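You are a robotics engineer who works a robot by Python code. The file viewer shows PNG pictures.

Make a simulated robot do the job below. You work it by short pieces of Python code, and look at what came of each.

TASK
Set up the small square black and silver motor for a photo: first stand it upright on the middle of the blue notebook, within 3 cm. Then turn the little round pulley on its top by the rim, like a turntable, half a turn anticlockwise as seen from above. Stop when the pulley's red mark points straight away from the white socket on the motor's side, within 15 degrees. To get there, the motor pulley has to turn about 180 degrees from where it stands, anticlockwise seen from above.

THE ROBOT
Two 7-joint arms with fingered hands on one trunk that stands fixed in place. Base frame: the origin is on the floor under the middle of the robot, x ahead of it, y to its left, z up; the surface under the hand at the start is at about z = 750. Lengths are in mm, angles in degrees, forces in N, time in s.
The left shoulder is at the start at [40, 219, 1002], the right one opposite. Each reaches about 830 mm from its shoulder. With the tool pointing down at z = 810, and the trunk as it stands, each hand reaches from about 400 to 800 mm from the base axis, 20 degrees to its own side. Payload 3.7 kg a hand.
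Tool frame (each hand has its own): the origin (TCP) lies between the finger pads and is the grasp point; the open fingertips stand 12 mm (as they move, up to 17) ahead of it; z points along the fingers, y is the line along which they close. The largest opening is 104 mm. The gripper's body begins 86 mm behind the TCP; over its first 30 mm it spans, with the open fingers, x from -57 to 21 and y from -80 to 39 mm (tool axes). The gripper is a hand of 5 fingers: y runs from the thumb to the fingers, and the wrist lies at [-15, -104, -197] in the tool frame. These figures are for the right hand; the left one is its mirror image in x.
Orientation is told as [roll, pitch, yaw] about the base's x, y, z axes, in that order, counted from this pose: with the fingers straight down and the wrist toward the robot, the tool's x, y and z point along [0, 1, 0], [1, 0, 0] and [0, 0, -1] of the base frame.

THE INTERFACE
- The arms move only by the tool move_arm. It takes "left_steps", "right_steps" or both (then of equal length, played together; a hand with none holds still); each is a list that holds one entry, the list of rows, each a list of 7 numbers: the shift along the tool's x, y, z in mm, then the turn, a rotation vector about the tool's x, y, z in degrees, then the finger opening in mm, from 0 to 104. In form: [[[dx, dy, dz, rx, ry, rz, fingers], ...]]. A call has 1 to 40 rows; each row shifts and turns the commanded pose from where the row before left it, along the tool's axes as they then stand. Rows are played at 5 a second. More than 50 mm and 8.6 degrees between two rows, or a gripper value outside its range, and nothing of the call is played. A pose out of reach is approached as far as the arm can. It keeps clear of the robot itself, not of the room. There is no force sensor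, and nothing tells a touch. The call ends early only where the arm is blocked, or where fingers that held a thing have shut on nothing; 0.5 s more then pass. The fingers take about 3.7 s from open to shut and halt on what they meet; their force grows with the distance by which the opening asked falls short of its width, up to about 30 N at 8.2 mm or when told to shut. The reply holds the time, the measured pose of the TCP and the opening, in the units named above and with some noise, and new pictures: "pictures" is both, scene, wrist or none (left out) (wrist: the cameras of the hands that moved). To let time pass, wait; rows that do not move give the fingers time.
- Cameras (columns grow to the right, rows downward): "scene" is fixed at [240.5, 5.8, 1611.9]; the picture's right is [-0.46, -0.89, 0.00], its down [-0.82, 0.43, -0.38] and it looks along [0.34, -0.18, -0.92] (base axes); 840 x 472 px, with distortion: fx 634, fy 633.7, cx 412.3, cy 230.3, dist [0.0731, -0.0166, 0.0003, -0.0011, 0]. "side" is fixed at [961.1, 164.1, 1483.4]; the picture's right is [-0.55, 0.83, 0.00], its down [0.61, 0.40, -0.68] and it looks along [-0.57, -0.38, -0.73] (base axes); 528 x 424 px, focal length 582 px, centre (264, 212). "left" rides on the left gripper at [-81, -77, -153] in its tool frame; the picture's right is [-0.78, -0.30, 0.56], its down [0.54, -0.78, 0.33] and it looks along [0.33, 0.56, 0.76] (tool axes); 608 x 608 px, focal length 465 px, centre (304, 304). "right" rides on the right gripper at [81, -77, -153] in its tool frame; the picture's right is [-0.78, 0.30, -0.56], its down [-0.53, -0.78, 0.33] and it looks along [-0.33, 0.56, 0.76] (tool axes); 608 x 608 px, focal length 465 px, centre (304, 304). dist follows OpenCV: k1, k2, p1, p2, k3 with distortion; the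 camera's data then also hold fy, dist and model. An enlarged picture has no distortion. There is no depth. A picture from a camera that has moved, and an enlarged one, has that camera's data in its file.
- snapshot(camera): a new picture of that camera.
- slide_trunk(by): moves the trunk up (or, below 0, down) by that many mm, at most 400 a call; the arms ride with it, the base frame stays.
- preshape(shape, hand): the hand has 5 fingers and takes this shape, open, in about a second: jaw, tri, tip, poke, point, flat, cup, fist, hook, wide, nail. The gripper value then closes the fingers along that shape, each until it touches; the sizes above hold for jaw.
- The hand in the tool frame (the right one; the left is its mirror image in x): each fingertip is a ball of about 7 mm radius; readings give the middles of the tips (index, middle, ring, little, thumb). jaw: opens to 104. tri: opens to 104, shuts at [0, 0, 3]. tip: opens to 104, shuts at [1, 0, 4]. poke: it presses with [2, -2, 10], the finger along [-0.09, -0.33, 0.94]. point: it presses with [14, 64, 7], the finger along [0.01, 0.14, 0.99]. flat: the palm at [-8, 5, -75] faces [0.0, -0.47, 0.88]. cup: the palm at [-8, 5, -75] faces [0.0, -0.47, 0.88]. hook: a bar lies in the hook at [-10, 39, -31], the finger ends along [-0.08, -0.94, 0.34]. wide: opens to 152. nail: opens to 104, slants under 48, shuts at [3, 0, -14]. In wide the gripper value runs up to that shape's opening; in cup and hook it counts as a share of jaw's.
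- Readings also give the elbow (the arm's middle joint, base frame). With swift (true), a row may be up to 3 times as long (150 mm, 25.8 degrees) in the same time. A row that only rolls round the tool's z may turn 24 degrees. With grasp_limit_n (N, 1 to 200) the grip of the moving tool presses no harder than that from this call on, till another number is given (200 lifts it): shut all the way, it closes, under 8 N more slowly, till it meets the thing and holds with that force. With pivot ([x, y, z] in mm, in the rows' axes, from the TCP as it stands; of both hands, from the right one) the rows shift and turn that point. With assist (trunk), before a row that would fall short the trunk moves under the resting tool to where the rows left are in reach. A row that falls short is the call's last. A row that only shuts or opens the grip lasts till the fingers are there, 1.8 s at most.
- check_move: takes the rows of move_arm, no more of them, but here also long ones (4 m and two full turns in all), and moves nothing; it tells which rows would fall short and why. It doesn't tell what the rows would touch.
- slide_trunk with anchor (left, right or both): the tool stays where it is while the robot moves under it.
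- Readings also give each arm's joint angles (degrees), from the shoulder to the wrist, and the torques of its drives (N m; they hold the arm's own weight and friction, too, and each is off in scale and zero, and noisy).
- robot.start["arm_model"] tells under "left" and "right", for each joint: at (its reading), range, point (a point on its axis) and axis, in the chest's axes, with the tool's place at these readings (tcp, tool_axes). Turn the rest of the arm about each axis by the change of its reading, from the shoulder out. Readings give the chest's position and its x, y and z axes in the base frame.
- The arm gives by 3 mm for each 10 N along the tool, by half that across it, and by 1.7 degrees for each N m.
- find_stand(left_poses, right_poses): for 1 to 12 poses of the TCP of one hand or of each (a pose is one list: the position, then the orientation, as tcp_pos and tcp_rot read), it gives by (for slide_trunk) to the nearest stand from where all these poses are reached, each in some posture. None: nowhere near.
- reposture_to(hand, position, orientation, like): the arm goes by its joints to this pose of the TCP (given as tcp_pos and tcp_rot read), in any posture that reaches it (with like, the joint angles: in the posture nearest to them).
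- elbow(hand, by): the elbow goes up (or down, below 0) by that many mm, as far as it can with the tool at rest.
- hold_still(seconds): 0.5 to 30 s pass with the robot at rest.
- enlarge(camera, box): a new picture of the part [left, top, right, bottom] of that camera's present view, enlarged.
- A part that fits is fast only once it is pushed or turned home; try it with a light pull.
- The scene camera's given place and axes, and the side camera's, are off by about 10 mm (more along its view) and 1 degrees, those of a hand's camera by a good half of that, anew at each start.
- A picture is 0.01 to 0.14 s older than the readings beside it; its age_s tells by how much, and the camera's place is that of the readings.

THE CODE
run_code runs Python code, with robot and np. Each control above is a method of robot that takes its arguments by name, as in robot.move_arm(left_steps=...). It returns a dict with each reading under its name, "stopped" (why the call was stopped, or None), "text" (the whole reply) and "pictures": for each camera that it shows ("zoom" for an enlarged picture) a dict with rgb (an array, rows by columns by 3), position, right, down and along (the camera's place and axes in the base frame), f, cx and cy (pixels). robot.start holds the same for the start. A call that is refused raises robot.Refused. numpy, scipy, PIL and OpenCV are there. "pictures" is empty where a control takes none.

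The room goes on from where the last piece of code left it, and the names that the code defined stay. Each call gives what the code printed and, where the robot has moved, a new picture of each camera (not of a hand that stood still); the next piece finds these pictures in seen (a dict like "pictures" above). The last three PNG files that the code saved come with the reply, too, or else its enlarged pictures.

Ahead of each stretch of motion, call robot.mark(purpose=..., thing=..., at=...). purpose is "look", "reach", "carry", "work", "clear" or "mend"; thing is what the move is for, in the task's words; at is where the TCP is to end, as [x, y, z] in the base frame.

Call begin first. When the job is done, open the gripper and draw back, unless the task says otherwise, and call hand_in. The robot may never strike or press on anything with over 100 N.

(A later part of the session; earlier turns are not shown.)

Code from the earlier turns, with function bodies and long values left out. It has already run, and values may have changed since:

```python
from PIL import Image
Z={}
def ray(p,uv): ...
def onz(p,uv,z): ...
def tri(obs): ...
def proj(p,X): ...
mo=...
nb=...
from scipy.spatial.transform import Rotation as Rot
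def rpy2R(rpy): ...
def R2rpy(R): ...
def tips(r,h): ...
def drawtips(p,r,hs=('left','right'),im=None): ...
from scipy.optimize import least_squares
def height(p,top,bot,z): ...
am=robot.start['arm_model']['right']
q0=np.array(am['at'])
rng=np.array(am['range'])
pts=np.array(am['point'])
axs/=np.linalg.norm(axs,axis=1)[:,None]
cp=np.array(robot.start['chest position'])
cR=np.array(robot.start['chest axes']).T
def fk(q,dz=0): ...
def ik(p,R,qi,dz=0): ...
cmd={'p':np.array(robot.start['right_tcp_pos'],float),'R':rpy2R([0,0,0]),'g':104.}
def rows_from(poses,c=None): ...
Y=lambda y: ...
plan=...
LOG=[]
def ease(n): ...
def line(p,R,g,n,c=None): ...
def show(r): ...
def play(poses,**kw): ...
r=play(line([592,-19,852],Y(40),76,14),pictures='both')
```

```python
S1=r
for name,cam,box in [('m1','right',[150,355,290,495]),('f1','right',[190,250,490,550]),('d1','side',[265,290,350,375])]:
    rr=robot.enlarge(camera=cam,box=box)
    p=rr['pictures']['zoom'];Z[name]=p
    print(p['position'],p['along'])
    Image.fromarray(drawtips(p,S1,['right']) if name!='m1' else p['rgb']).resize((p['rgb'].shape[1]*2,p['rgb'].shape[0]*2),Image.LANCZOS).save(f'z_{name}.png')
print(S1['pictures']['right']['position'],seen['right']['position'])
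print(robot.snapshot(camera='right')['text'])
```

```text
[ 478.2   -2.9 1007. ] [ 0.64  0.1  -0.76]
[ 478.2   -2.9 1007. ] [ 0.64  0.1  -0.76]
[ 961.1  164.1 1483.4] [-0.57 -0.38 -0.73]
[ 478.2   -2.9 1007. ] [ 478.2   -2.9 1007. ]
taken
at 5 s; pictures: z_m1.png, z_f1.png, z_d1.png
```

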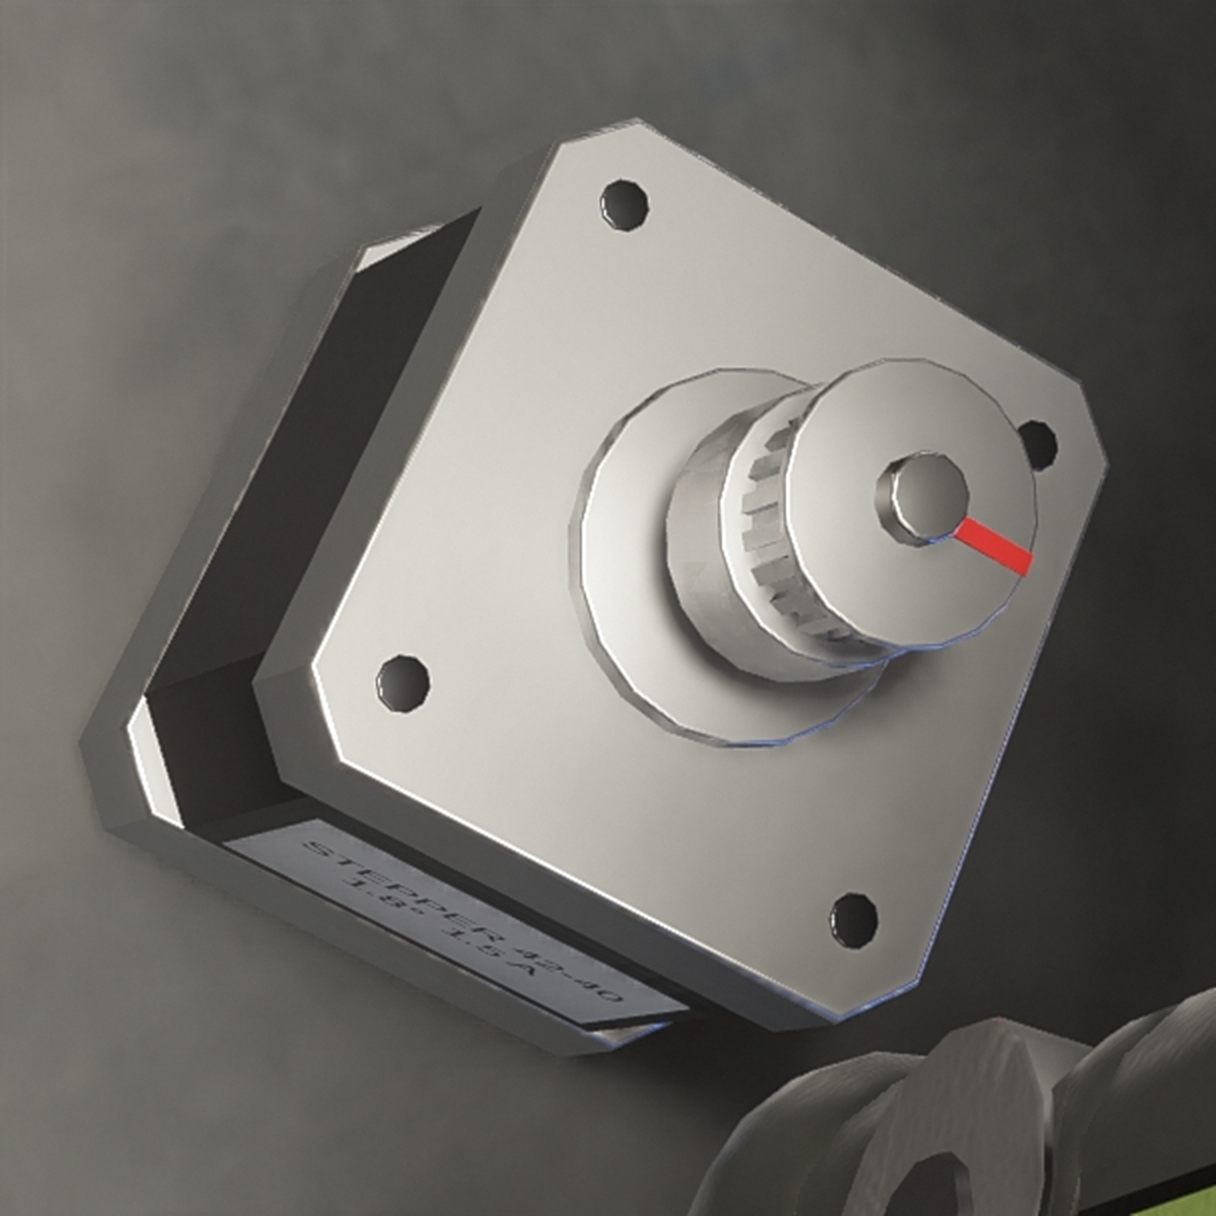

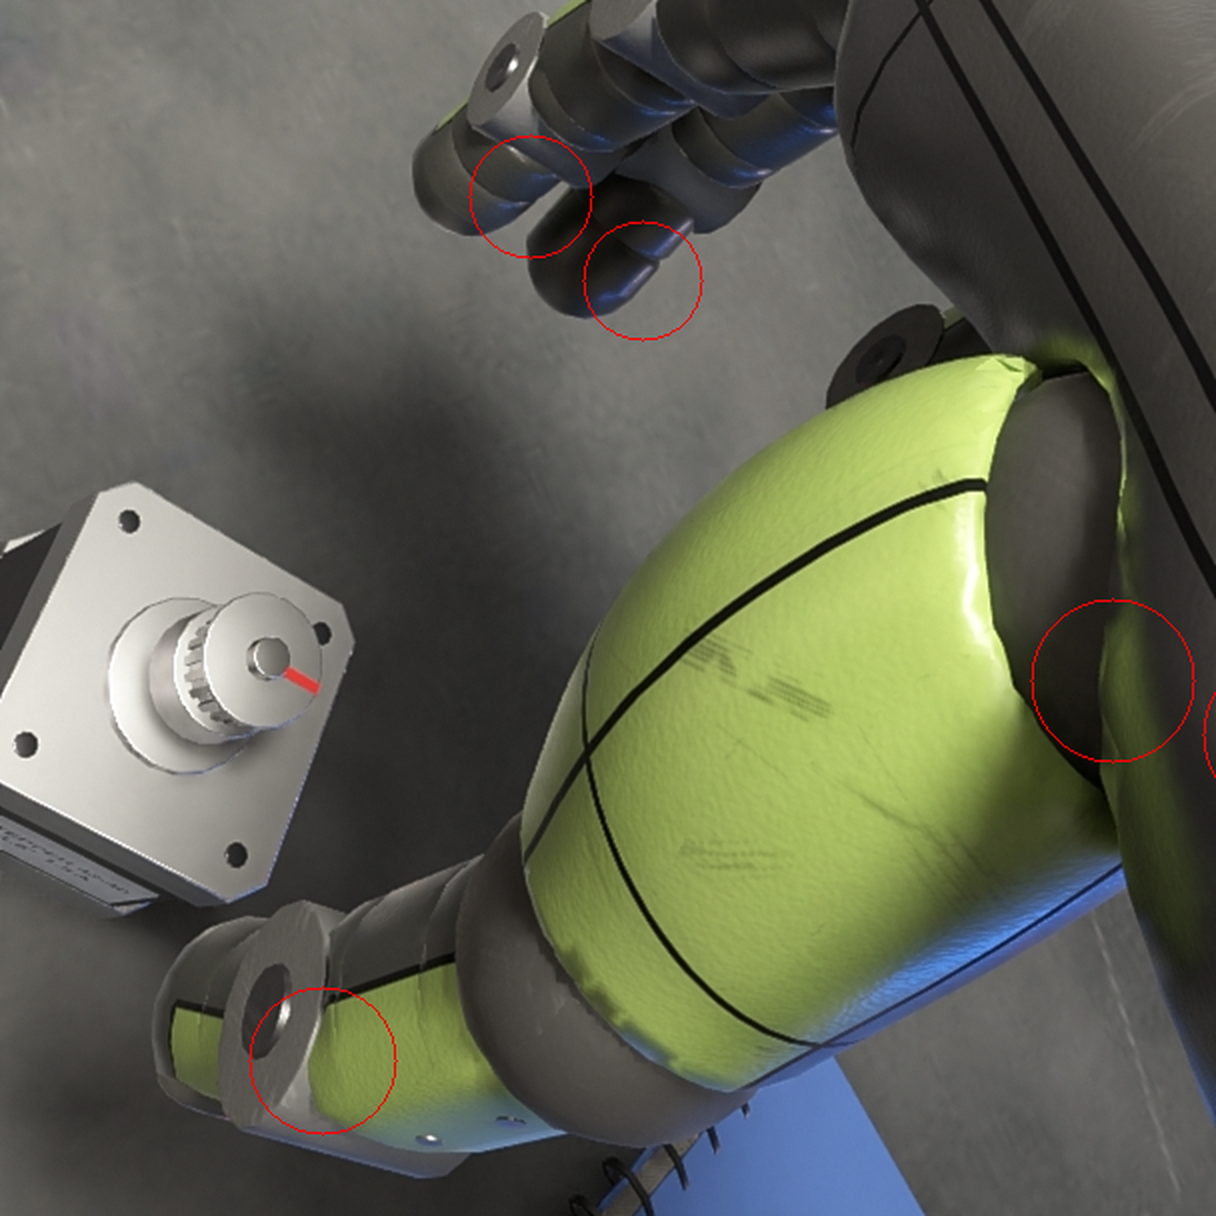

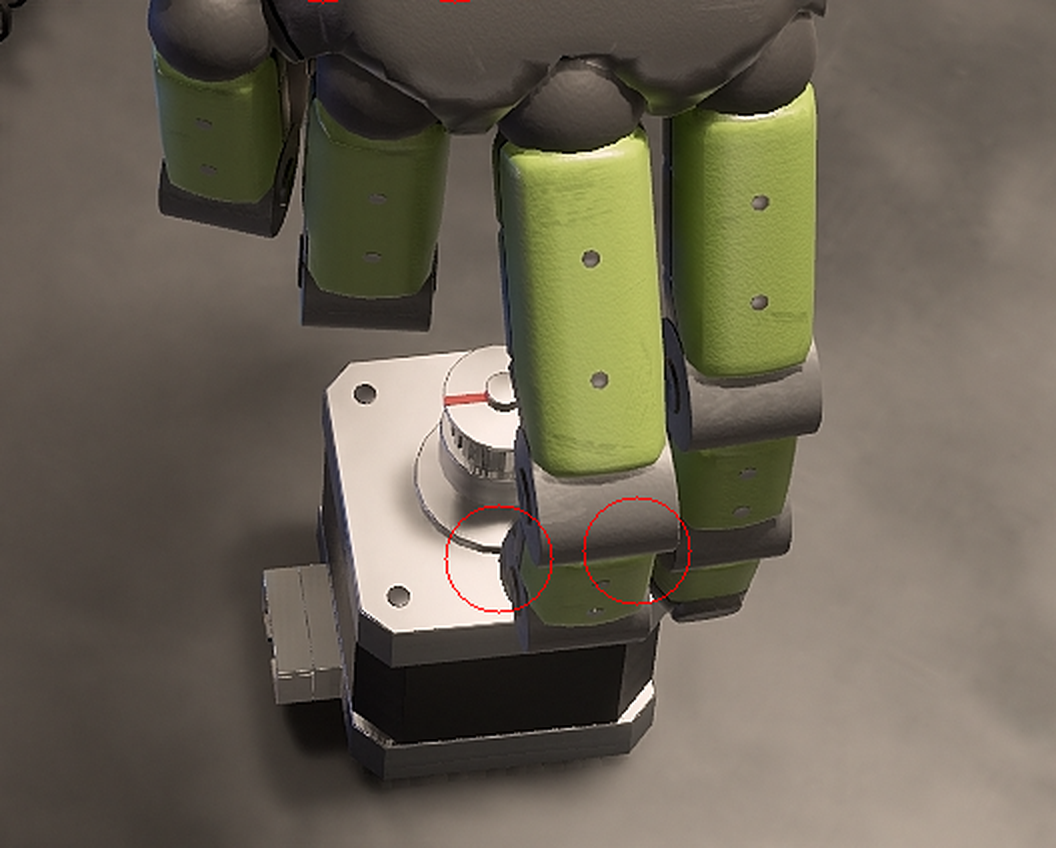

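```python
CAMS=['scene','side','left','right']
def corr(p,d):
    q=dict(p);M=np.array([p['right'],p['down'],p['along']]).T
    q['position']=p['position']+M@d[:3]
    M2=M@Rot.from_rotvec(np.radians(d[3:6])).as_matrix()
    q['right'],q['down'],q['along']=M2.T
    return q
camof={'s':'scene','ns':'scene','hs':'scene','hs2':'scene','d':'side','nd':'side','hr':'side','hl':'side','d1':'side','l':'left','fl':'left','nr':'right','fr':'right','m1':'right','f1':'right'}
# motor frame: x toward the socket
MP={'A':(15.5,15.5,0),'B':(15.5,-15.5,0),'C':(-15.5,-15.5,0),'D':(-15.5,15.5,0),'T':(0,0,24)}
Rz=lambda a:Rot.from_euler('z',a,degrees=True).as_matrix()
OBS=[]  # (pic,kind,key,uv,sigma mm)
for k,v in mo.items():
    for c,uv in v.items(): OBS.append((c,'m0',k,uv,0.3))
for k,uv in dict(A=(1035,445),B=(854,921),C=(403,684),D=(625,205),T=(930,496)).items(): OBS.append(('m1','m0',k,np.array(uv)/2,0.15))
for k,v in nb.items():
    for c,uv in v.items(): OBS.append((c,'n',k,uv,0.8))
def addt(pic,r,h,d,sc=1,s=1.2):
    T=tips(r,h)
    for i,uv in d.items(): OBS.append((pic,'x',T[i],np.array(uv)/sc,s*(1.6 if i==4 else 1)))
S0=robot.start
addt('f1',S1,'right',{0:(472,176),1:(586,259),4:(228,1010)},2,0.8)
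addt('fr',S0,'right',{0:(296,77),1:(342,111),2:(391,137),4:(143,548)})
addt('fl',S0,'left',{0:(266,84),1:(222,117),2:(170,142),3:(80,158),4:(410,558)})
addt('d1',S1,'right',{0:(702,562),1:(575,575)},2,1.5)
addt('hr',S0,'right',{4:(402,186),0:(221,352),1:(187,342),2:(148,318)},1,1.5)
addt('hl',S0,'left',{0:(199,280),1:(253,312),2:(314,337),3:(392,308)},1,2)
addt('hs',S0,'right',{4:(451,414),0:(265,170)},1,1.5)
addt('hs2',S0,'left',{4:(474,414)},1,2)
NS={'NW':(1,1),'NE':(1,-1),'SE':(-1,-1),'SW':(-1,1)}
def resid(x,verbose=False):
    D={c:x[6*i:6*i+6] for i,c in enumerate(CAMS)};n=x[24:30];out=[]
    Ms={'m0':x[30:34]}
    if len(x)>34: Ms['m1']=x[34:38]
    for pic,kind,key,uv,s in OBS:
        p=corr(Z[pic],D[camof[pic]])
        if kind in Ms: m=Ms[kind];X=m[:3]+Rz(m[3])@np.array(MP[key])
        elif kind=='n': X=n[:3]+Rz(n[3])@np.array([NS[key][0]*n[4]/2,NS[key][1]*n[5]/2,0])
        else: X=key
        e=(proj(p,X)-uv)*((X-p['position'])@p['along'])/p['f']
        if verbose: print(pic,kind,key,e)
        out+=list(e/s)
    for c in CAMS:
        k=1 if c in('scene','side') else .6
        out+=list(D[c]/(k*np.array([7,7,12,.7,.7,.7])))
    out.append((n[2]-(Ms['m0'][2]-30))/0.7)
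    if 'm1' in Ms: out.append((n[2]-(Ms['m1'][2]-40))/0.5)
    return np.array(out)
x0=np.r_[np.zeros(24),595,-202,762,7,210,148,592,-19,792,-50]
sol=least_squares(resid,x0);x=sol.x;resid(x,True)
print(x[:24].reshape(4,6),x[24:30],x[30:]);print(np.sqrt(np.diag(np.linalg.inv(sol.jac.T@sol.jac)))[18:])
```

```text
s m0 A [-0.08 -0.02]
l m0 A [-0.02  0.05]
d m0 A [ 0.02 -0.04]
s m0 B [-0.07 -0.08]
l m0 B [-0.01  0.04]
d m0 B [-0.04 -0.01]
s m0 C [ 0.02 -0.  ]
l m0 C [0.05 0.02]
d m0 C [-0.01  0.06]
s m0 D [-0.05  0.01]
l m0 D [-0.01 -0.01]
d m0 D [-0.04 -0.13]
s m0 T [0.02 0.03]
l m0 T [ 0.06 -0.09]
d m0 T [0.14 0.13]
m1 m0 A [0.08 0.04]
m1 m0 B [-0.01  0.  ]
m1 m0 C [-0.04 -0.02]
m1 m0 D [-0.04  0.02]
m1 m0 T [ 0.02 -0.02]
ns n NW [0.02 0.19]
nd n NW [-0.54  0.17]
nr n NW [-0.05 -0.28]
ns n NE [-0.05  0.53]
nd n NE [-0.21  0.04]
nr n NE [-0.18  0.26]
ns n SE [ 0.42 -0.23]
nd n SE [0.15 0.12]
nr n SE [ 0.05 -0.43]
ns n SW [ 0.49 -0.11]
nd n SW [0.59 0.14]
f1 x [619.51  17.6  851.49] [ 0.54 -0.01]
f1 x [629.9    4.13 851.52] [0.25 0.11]
f1 x [555.18 -47.47 852.5 ] [2.08 0.49]
fr x [ 540.88 -281.3   979.4 ] [-1.77 -0.17]
fr x [ 541.11 -298.5   979.6 ] [-1.5  -0.46]
fr x [ 541.05 -315.8   983.3 ] [-0.38  0.26]
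fr x [ 422.6 -288.1  980.9] [ 1.11 -2.13]
fl x [555.99 113.69 965.71] [0.3  0.31]
fl x [557.19 131.09 964.58] [-0.04  0.18]
fl x [558.4  148.9  968.65] [-1.15  0.36]
fl x [555.63 163.43 987.53] [ 0.49 -0.05]
fl x [439.39 119.99 965.7 ] [-1.51 -2.46]
d1 x [619.51  17.6  851.49] [-0.91 -1.63]
d1 x [629.9    4.13 851.52] [-2.33 -2.07]
hr x [ 422.6 -288.1  980.9] [-2.29  1.03]
hr x [ 540.88 -281.3   979.4 ] [0.2  1.77]
hr x [ 541.11 -298.5   979.6 ] [-0.4  -0.63]
hr x [ 541.05 -315.8   983.3 ] [ 0.67 -0.58]
hl x [555.99 113.69 965.71] [ 0.78 -0.34]
hl x [557.19 131.09 964.58] [ 1.02 -0.15]
hl x [558.4  148.9  968.65] [ 1.32 -0.48]
hl x [555.63 163.43 987.53] [-0.2   1.78]
hs x [ 422.6 -288.1  980.9] [0.89 0.03]
hs x [ 540.88 -281.3   979.4 ] [0.37 0.44]
hs2 x [439.39 119.99 965.7 ] [ 1.02 -1.89]
[[  3.7   -4.06 -22.58  -0.35   0.02   0.32]
 [ -5.4   -5.05   4.67  -0.47  -0.05   0.24]
 [  1.38  -0.36  -2.12  -0.06   0.48   0.25]
 [  6.95   2.42  -3.41  -0.    -0.22  -0.2 ]] [ 595.34 -207.82  760.34    7.87  210.15  149.74] [592.51 -23.25 790.07 -50.2 ]
[0.77 0.83 0.93 0.19 0.16 0.16 0.76 0.65 0.95 0.16 0.64 0.57 0.53 0.35
 0.72 0.2 ]
at 5 s; pictures: none, as the robot has not moved
```

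```python
D={c:x[6*i:6*i+6] for i,c in enumerate(CAMS)};NBfit=x[24:30].copy();M0=x[30:34].copy()
cmd['p']=np.array(S1['right_tcp_pos'],float)
robot.mark(purpose='reach',thing='small square black and silver motor',at=[592.5,-23.3,779])
r=play(line([592.5,-23.3,779],Y(39.8),60,8),pictures='both');S2=r
for name,cam,box in [('m2','right',[200,260,440,500]),('d2','side',[260,300,350,390])]:
    p=robot.enlarge(camera=cam,box=box)['pictures']['zoom'];Z[name]=p;camof[name]=cam
    Image.fromarray(drawtips(corr(p,D[cam]),r,['right'])).resize((p['rgb'].shape[1]*2,p['rgb'].shape[0]*2),Image.LANCZOS).save(f'z_{name}.png')
```

```text
t 6.8 stopped None
  tcp_pos [594.5, -24.3, 778.2]
  tcp_rot [-0.1, 0.0, 40.0]
  grip_width 60.5
  fingertips [[8.9, 37.4, 4.0], [-8.6, 36.9, 3.3], [-25.2, -7.2, -54.7], [-35.6, -8.0, -62.4], [-0.3, -38.2, 3.1]]
  joint angles [66.9, 18.8, -57.3, 79.4, 56.4, -71.8, 9.7]
  joint torques [12.13, 0.08, 6.48, 4.53, -0.09, 0.95, -0.02]
  cmd [592.5 -23.3 779. ] [ 0.   0.  39.8] 60.0 chest [2.0, 0.1, 1002.0]
at 7 s; pictures: scene, right, side, z_m2.png, z_d2.png
```

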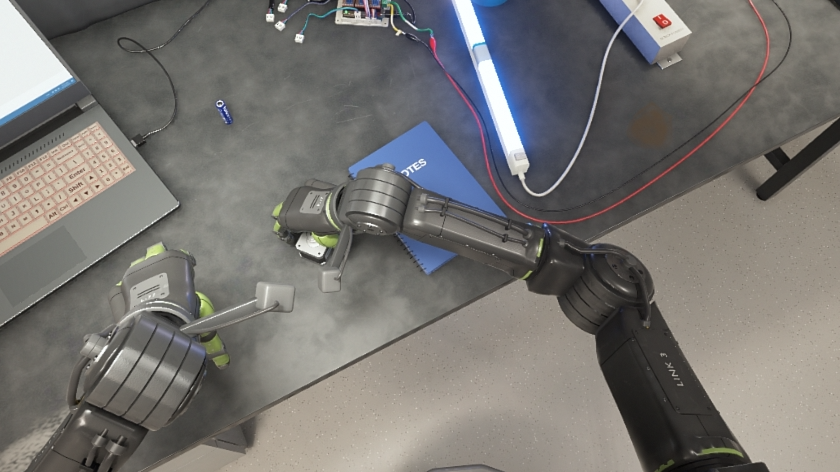

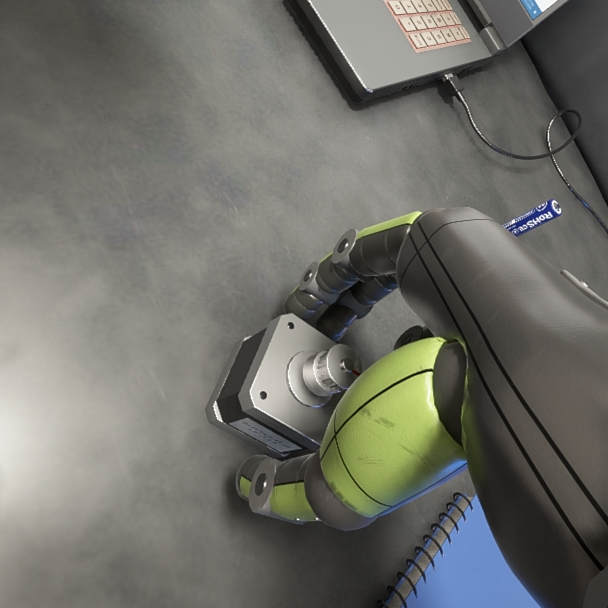

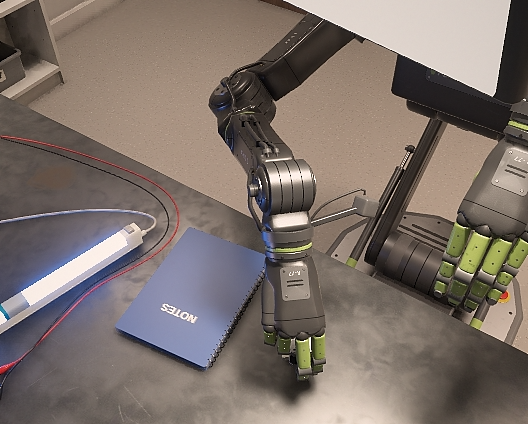

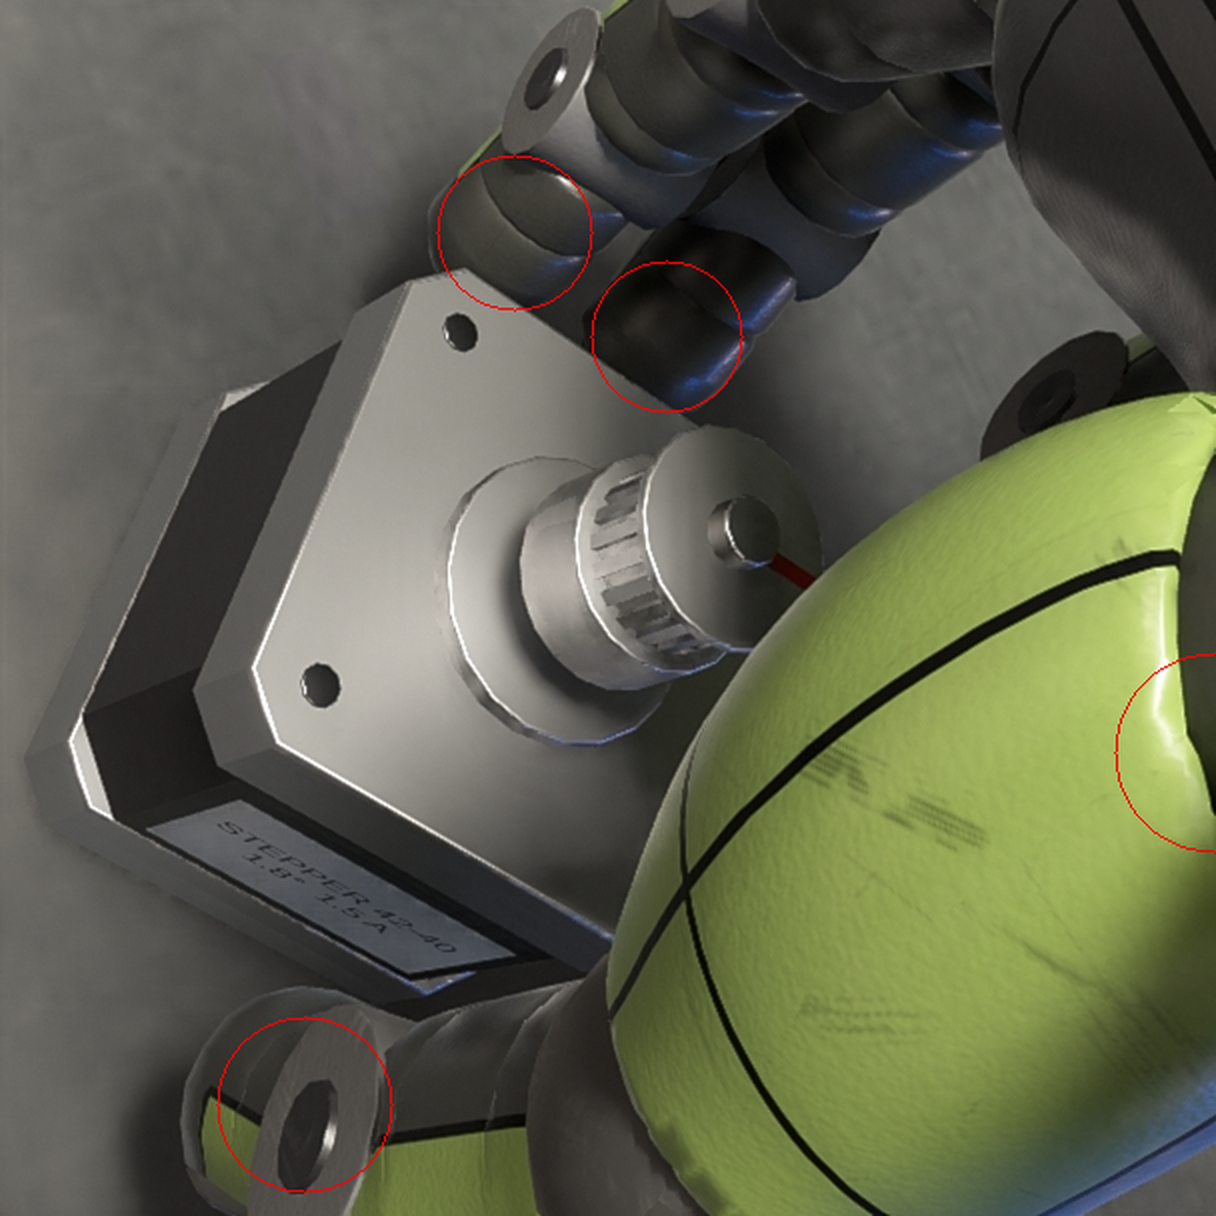

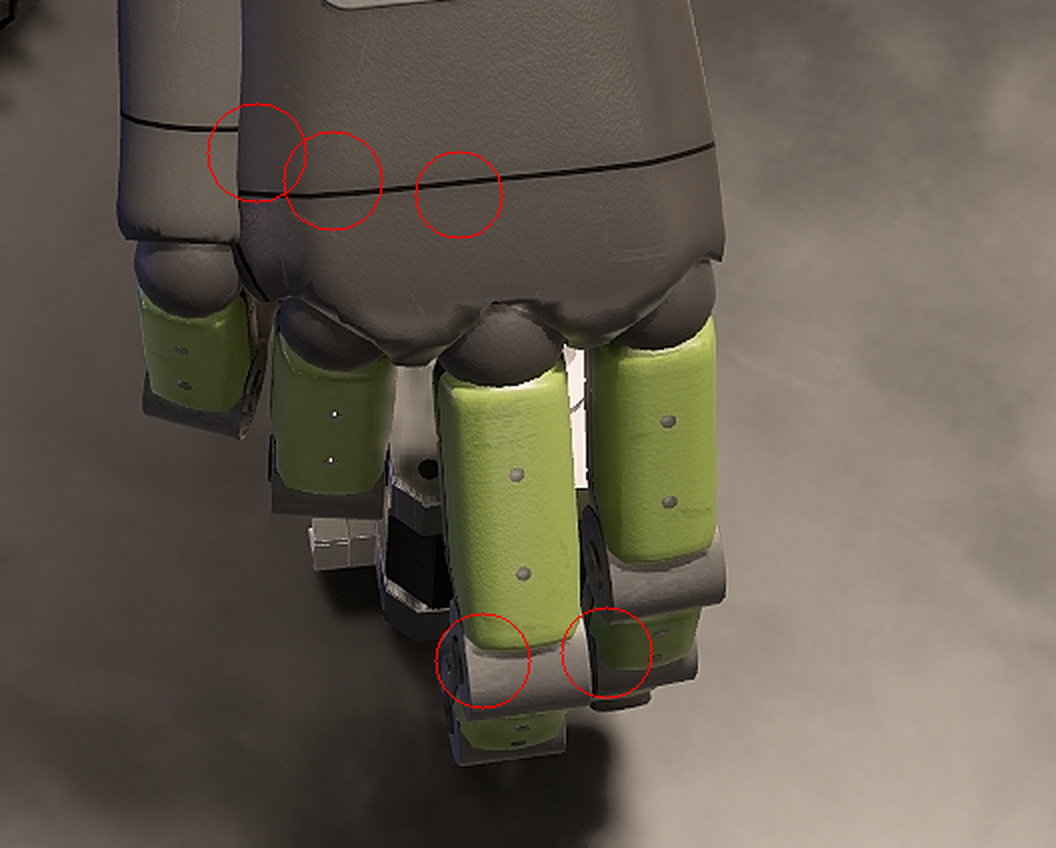

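```python
def motor_fit(p,cam,obs,init,sc=2,z=None):
    q=corr(p,D[cam])
    def f(m):
        out=[]
        for k,uv in obs.items(): out+=list(proj(q,m[:3]+Rz(m[3])@np.array(MP[k]))-np.array(uv)/sc)
        if z is not None: out.append((m[2]-z)*2)
        return out
    s=least_squares(f,init);return s.x,np.abs(s.fun).max()
def intool(r,X): return rpy2R(r['right_tcp_rot']).T@(np.array(X)-r['right_tcp_pos'])
m,e=motor_fit(Z['m2'],'right',dict(D=(459,332),C=(320,685),T=(750,531)),M0);print(m,e,intool(S2,m[:3]))
off=m[:3]-np.array(S2['right_tcp_pos']);off[2]=0
assert np.linalg.norm(off)<4
poses=line(cmd['p']+off,cmd['R'],48,2);poses+=[(poses[-1][0],cmd['R'],0)]*2
r=play(poses,grasp_limit_n=18,pictures='wrist');S3=r
def zoom(name,cam,box,r=None,up=2):
    p=robot.enlarge(camera=cam,box=box)['pictures']['zoom'];Z[name]=p;camof[name]=cam
    im=drawtips(corr(p,D[cam]),r,['right']) if r is not None else p['rgb']
    Image.fromarray(im).resize((im.shape[1]*up,im.shape[0]*up),Image.LANCZOS).save(f'z_{name}.png');return p
zoom('m3','right',[200,260,440,500],r);
```

```text
[592.97 -23.45 790.14 -50.16] 0.8448989733680037 [  1.61  -0.62 -11.94]
t 9.1 stopped None
  tcp_pos [592.5, -23.5, 777.5]
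  tcp_rot [-0.1, -0.1, 40.0]
  grip_width 36.5
  fingertips [[8.8, 25.5, 3.3], [-8.1, 24.5, 2.3], [-25.7, -7.6, -62.4], [-36.5, -8.0, -67.6], [0.0, -26.5, 3.2]]
  joint angles [66.8, 18.8, -57.4, 79.7, 56.2, -71.9, 10.1]
  joint torques [12.33, -1.38, 6.31, 4.16, -0.04, 1.01, 0.02]
  cmd [590.97 -22.45 779.  ] [ 0.   0.  39.8] 0 chest [2.0, -0.0, 1002.0]
at 9 s; pictures: scene, right, side, z_m3.png
```

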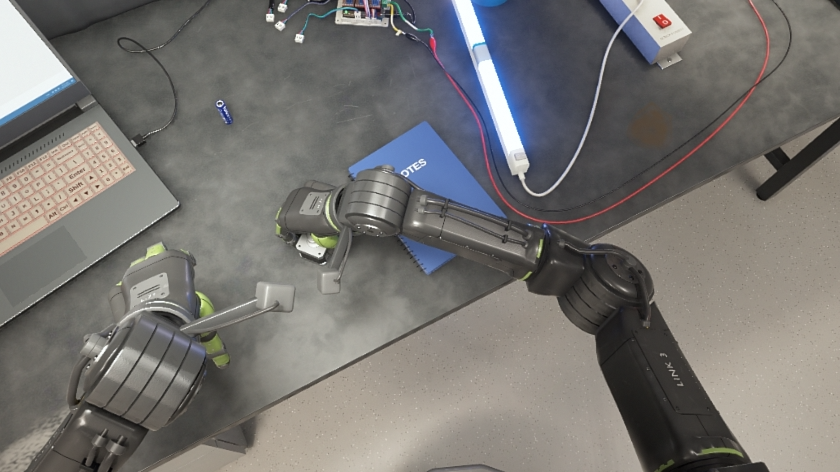

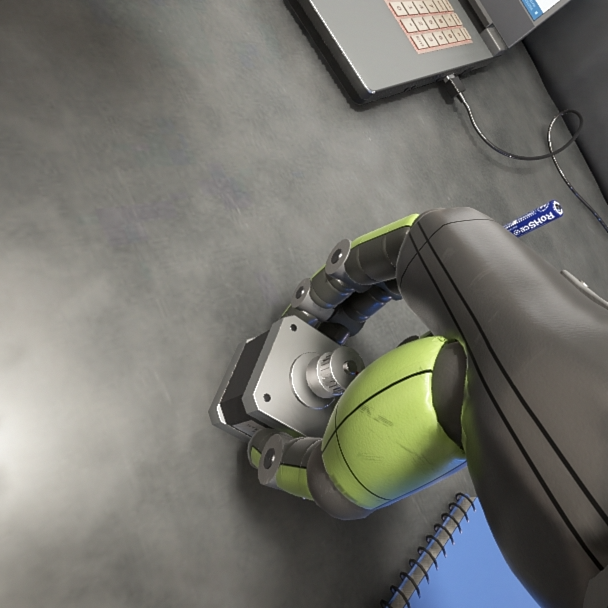

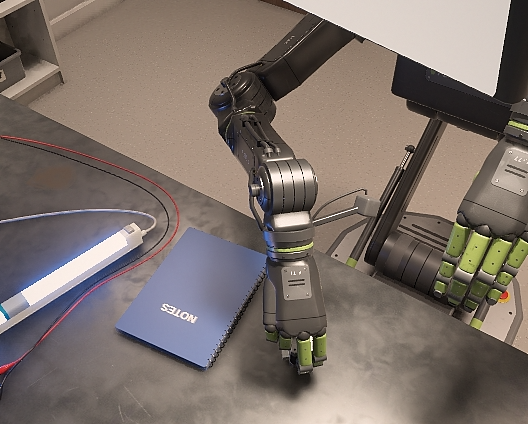

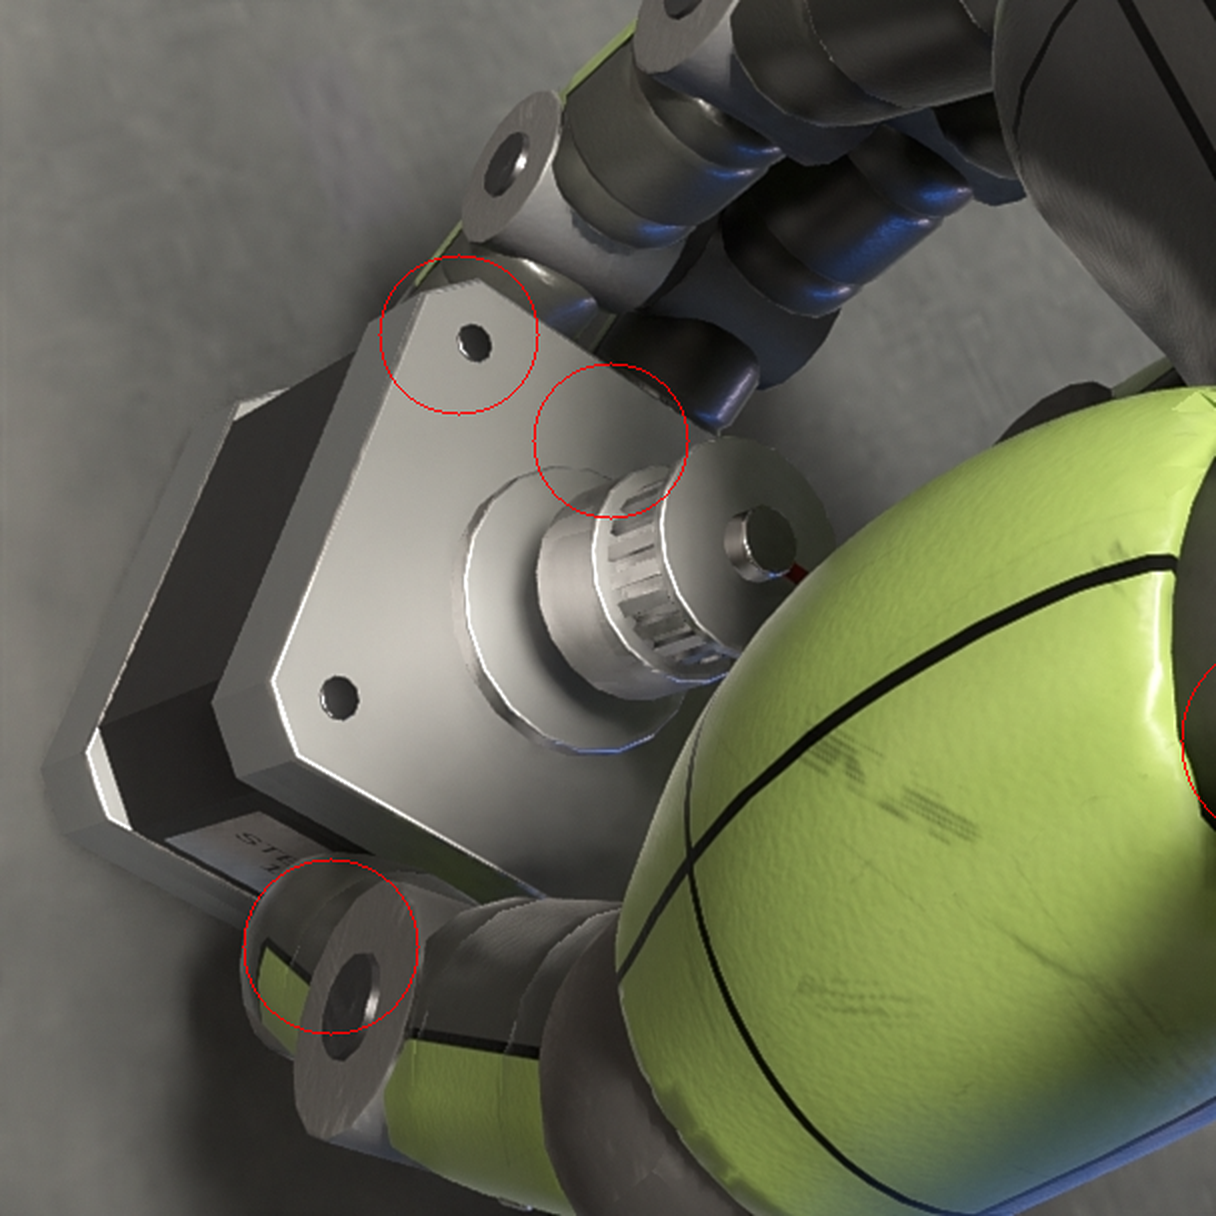

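```python
m3,e=motor_fit(Z['m3'],'right',dict(D=(474,343),C=(338,697),T=(768,541)),M0);print(m3,e,intool(S3,m3[:3]))
def bez(P,s):
    P=[np.array(p,float) for p in P]
    while len(P)>1: P=[a+(b-a)*s for a,b in zip(P[:-1],P[1:])]
    return P[0]
cmd['p']=np.array(S3['right_tcp_pos'],float);cmd['R']=Y(40)
a=cmd['p'].copy();b=np.array([595.,-207.8,796])
robot.mark(purpose='carry',thing='small square black and silver motor',at=[595,-207.8,787.5])
poses=[(bez([a,a+[0,0,65],b+[0,0,50],b],s),Y(40),0) for s in ease(15)]
print(np.array([p[0] for p in poses]))
r=play(poses,pictures='wrist');S4=r
zoom('m4','right',[200,260,440,500],r);
```

```text
[593.03 -24.76 790.78 -49.85] 0.3610600599451459 [ -1.33  -0.38 -13.28]
[[ 592.5   -23.57  779.61]
 [ 592.51  -24.5   785.59]
 [ 592.56  -28.22  794.45]
 [ 592.68  -36.96  804.75]
 [ 592.89  -52.3   814.84]
 [ 593.19  -74.3   823.18]
 [ 593.55 -101.25  828.54]
 [ 593.95 -130.05  830.27]
 [ 594.31 -157.    828.34]
 [ 594.61 -179.    823.34]
 [ 594.82 -194.34  816.39]
 [ 594.94 -203.08  808.85]
 [ 594.99 -206.8   802.18]
 [ 595.   -207.73  797.62]
 [ 595.   -207.8   796.  ]]
t 12.9 stopped None
  tcp_pos [593.3, -206.9, 796.5]
  tcp_rot [-0.1, 0.0, 39.9]
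  grip_width 35.8
  fingertips [[8.8, 25.5, 3.3], [-8.1, 24.5, 2.3], [-25.2, -5.3, -65.2], [-37.2, -5.8, -71.0], [0.0, -26.5, 3.2]]
  joint angles [62.9, 39.4, -46.4, 82.5, 70.5, -74.2, -9.4]
  joint torques [12.55, 3.72, 7.79, 4.58, 0.27, 1.33, 0.06]
  cmd [ 595.  -207.8  796. ] [ 0.  0. 40.] 0 chest [3.4, -0.5, 1003.1]
at 13 s; pictures: scene, right, side, z_m4.png
```

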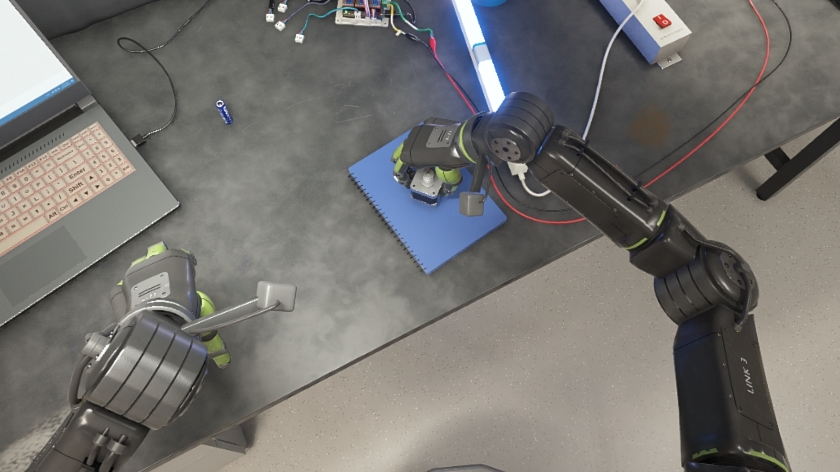

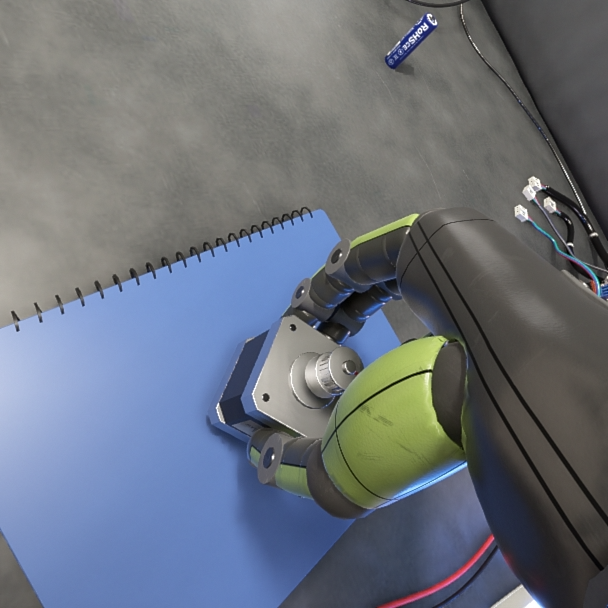

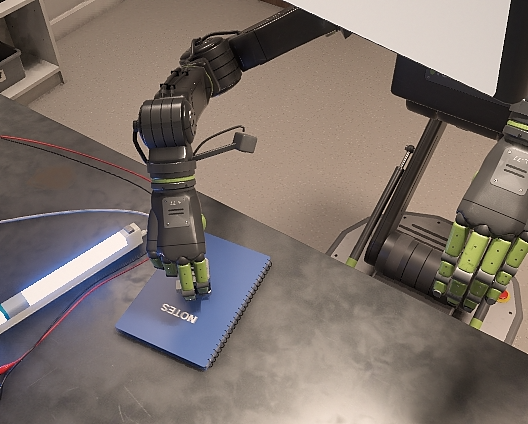

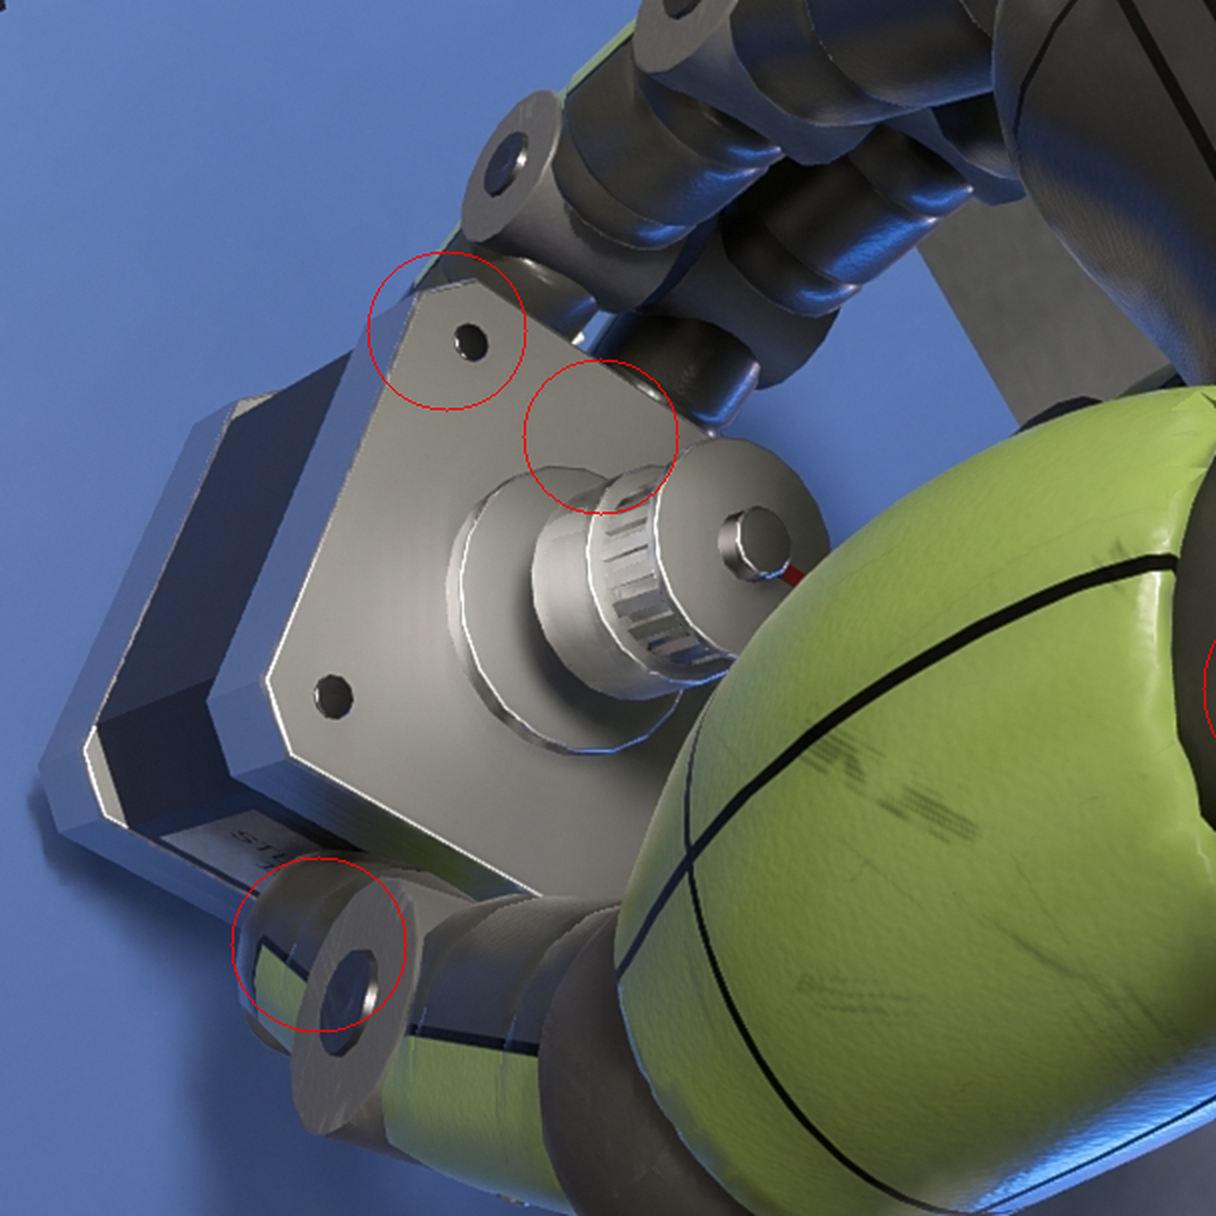

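```python
r=play(line(cmd['p']+[0.8,-0.3,-9.7],Y(40),0,4),pictures='wrist');S5=r
zoom('m5','right',[200,260,440,500],r)
```

```text
t 13.9 stopped None
  tcp_pos [594.0, -206.2, 791.1]
  tcp_rot [-0.1, -0.1, 39.9]
  grip_width 35.8
  fingertips [[8.8, 25.5, 3.3], [-8.1, 24.5, 2.3], [-25.2, -5.3, -65.2], [-37.2, -5.8, -71.0], [0.0, -26.5, 3.2]]
  joint angles [62.3, 39.2, -46.5, 82.2, 70.2, -73.5, -9.7]
  joint torques [10.91, 2.45, 5.64, 3.51, 0.2, 0.73, -0.03]
  cmd [ 595.8 -208.1  786.3] [ 0.  0. 40.] 0.0 chest [2.2, -0.5, 1002.2]
at 14 s; pictures: scene, right, side, z_m5.png
```

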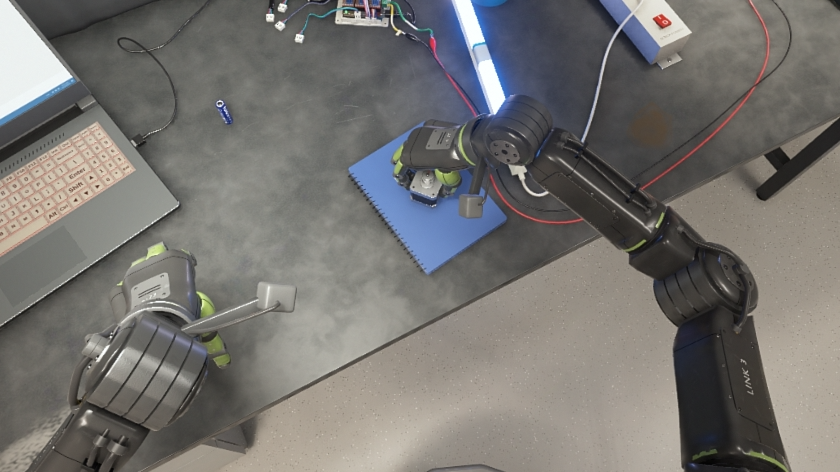

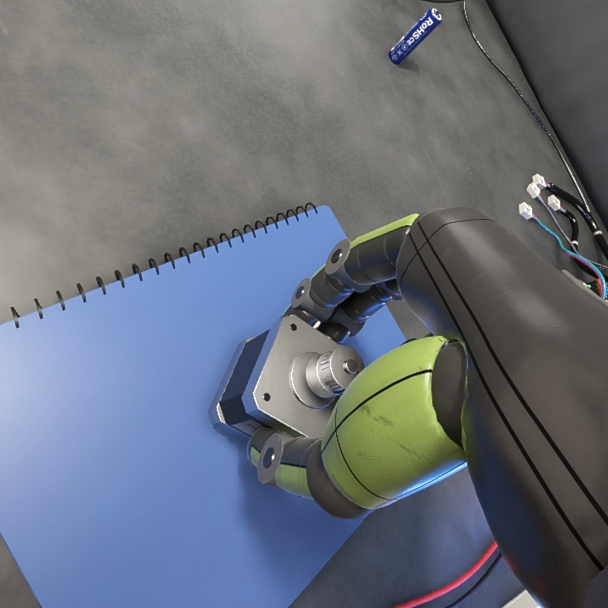

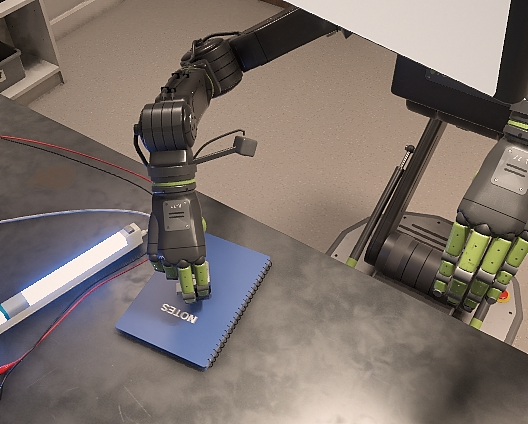

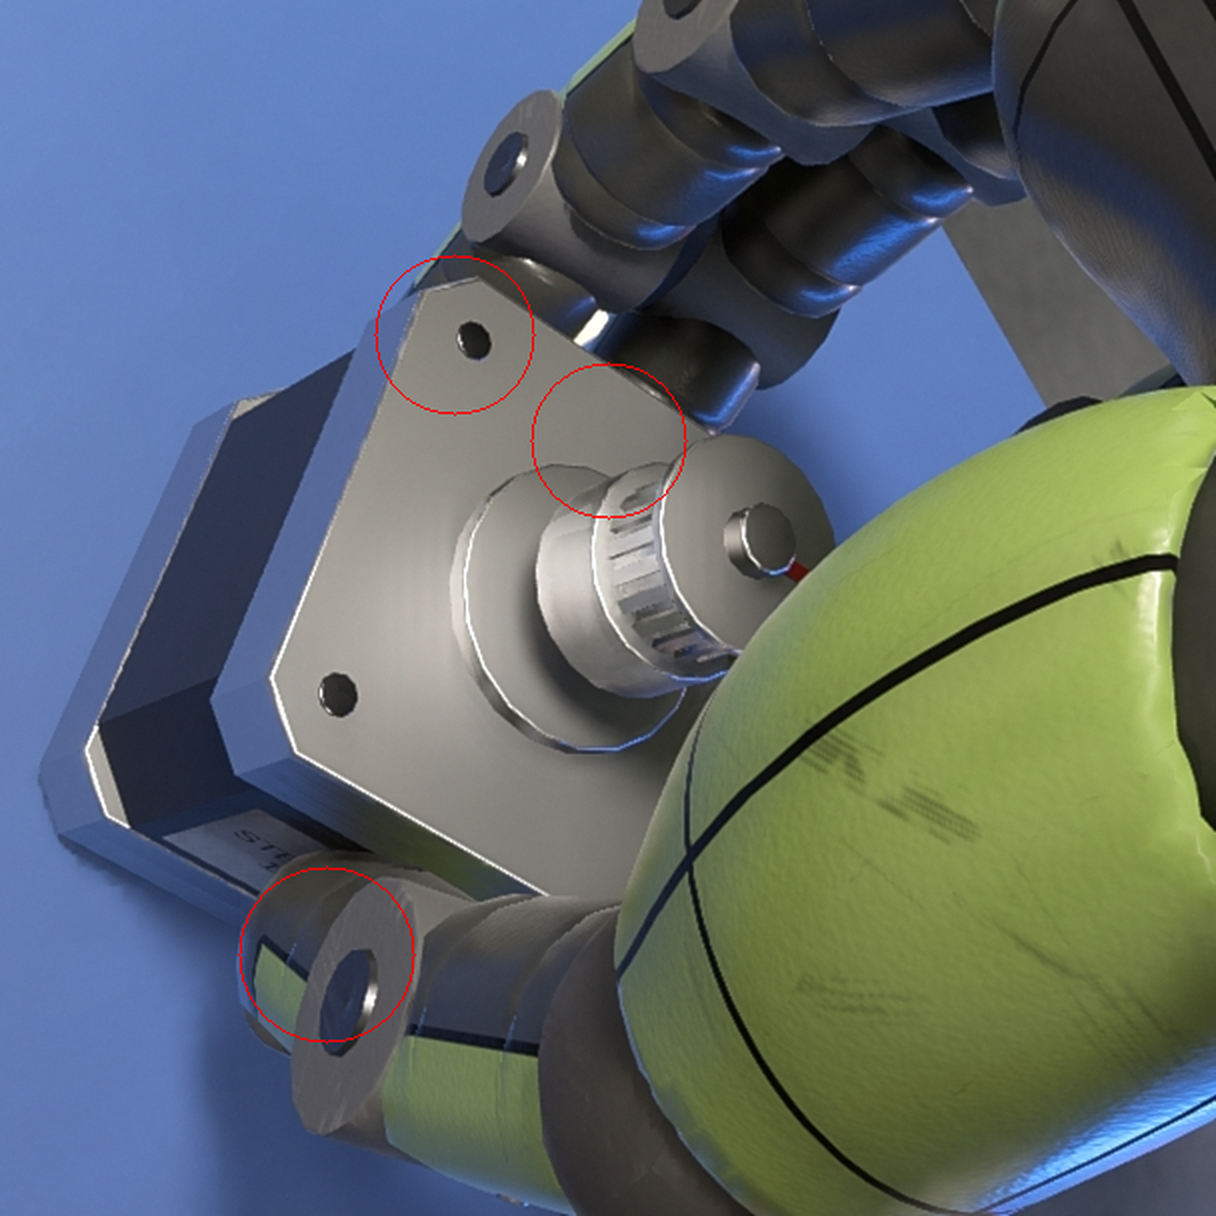

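```python
def trap(n,k=3):
    v=np.minimum(1,np.minimum(np.arange(1,n+1),np.arange(n,0,-1))/(k+1));return np.cumsum(v)/v.sum()
m5,e=motor_fit(Z['m5'],'right',dict(D=(473,340),C=(337,694),T=(768,538)),[594,-207,803,-50]);print(m5,e,intool(S5,m5[:3]))
robot.mark(purpose='clear',thing='small square black and silver motor',at=[594,-206.5,791])
p1=cmd['p']+[-0.7,0.7,3.5]
r=play([(p1,Y(40),0),(p1,Y(40),54)],pictures='wrist');S6=r
zoom('m6','right',[200,260,440,500],r)
assert r['stopped'] is None and r['right_grip_width']>49
cmd['p']=np.array(r['right_tcp_pos'],float)
a=cmd['p'].copy();b=np.array([m5[0],m5[1],824.])
robot.mark(purpose='reach',thing='little round pulley on the motor',at=[round(float(v),1) for v in b])
n=24
sz=np.r_[ease(6),np.ones(n-6)];sy=np.r_[np.zeros(4),trap(20)];sg=np.r_[np.zeros(10),ease(14)]
poses=[(a+(b-a)*sz[i],Y(40-132*sy[i]),54-20*sg[i]) for i in range(n)]
print(robot.check_move(right_steps=[rows_from(poses)])['text'])
r=play(poses,pictures='wrist');S7=r
zoom('m7','right',[170,280,410,520],r);zoom('d7','side',[150,230,240,320],r);
```

```text
[ 595.87 -207.32  802.94  -49.97] 0.5356618823665258 [ -2.07   0.74 -11.84]
t 15.4 stopped None
  tcp_pos [593.0, -206.2, 791.5]
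  tcp_rot [-0.1, 0.0, 39.9]
  grip_width 54.3
  fingertips [[8.9, 34.3, 4.3], [-8.6, 33.6, 3.9], [-24.5, -6.1, -58.7], [-36.7, -8.5, -65.4], [0.1, -35.9, 2.4]]
  joint angles [62.2, 39.4, -46.4, 82.6, 70.3, -73.6, -9.5]
  joint torques [11.16, 3.64, 6.54, 3.94, 0.15, 0.95, -0.06]
  cmd [ 595.1 -207.4  789.8] [ 0.  0. 40.] 54 chest [2.5, -0.5, 1002.1]
every row is in reach
right fingertips at the last pose, as now bent (base frame): [[604.0, -241.0, 819.0], [586.0, -241.0, 819.0], [572.0, -200.0, 882.0], [560.0, -198.0, 888.0], [598.0, -171.0, 820.0]]
t 21.1 stopped None
  tcp_pos [595.6, -208.6, 822.4]
  tcp_rot [-0.1, -0.3, -92.0]
  grip_width 35.2
  fingertips [[8.8, 23.8, 3.9], [-8.9, 24.5, 3.8], [-24.6, -6.7, -55.1], [-37.2, -9.0, -61.7], [0.1, -25.5, 3.8]]
  joint angles [91.2, 15.3, -89.1, 57.3, 61.3, -116.2, 126.7]
  joint torques [12.99, 0.36, 5.03, 0.29, -0.59, -0.55, -0.02]
  cmd [ 595.87 -207.32  824.  ] [  0.   0. -92.] 34.0 chest [2.5, 0.1, 1005.2]
at 21 s; pictures: scene, right, side, z_m6.png, z_m7.png, z_d7.png
```

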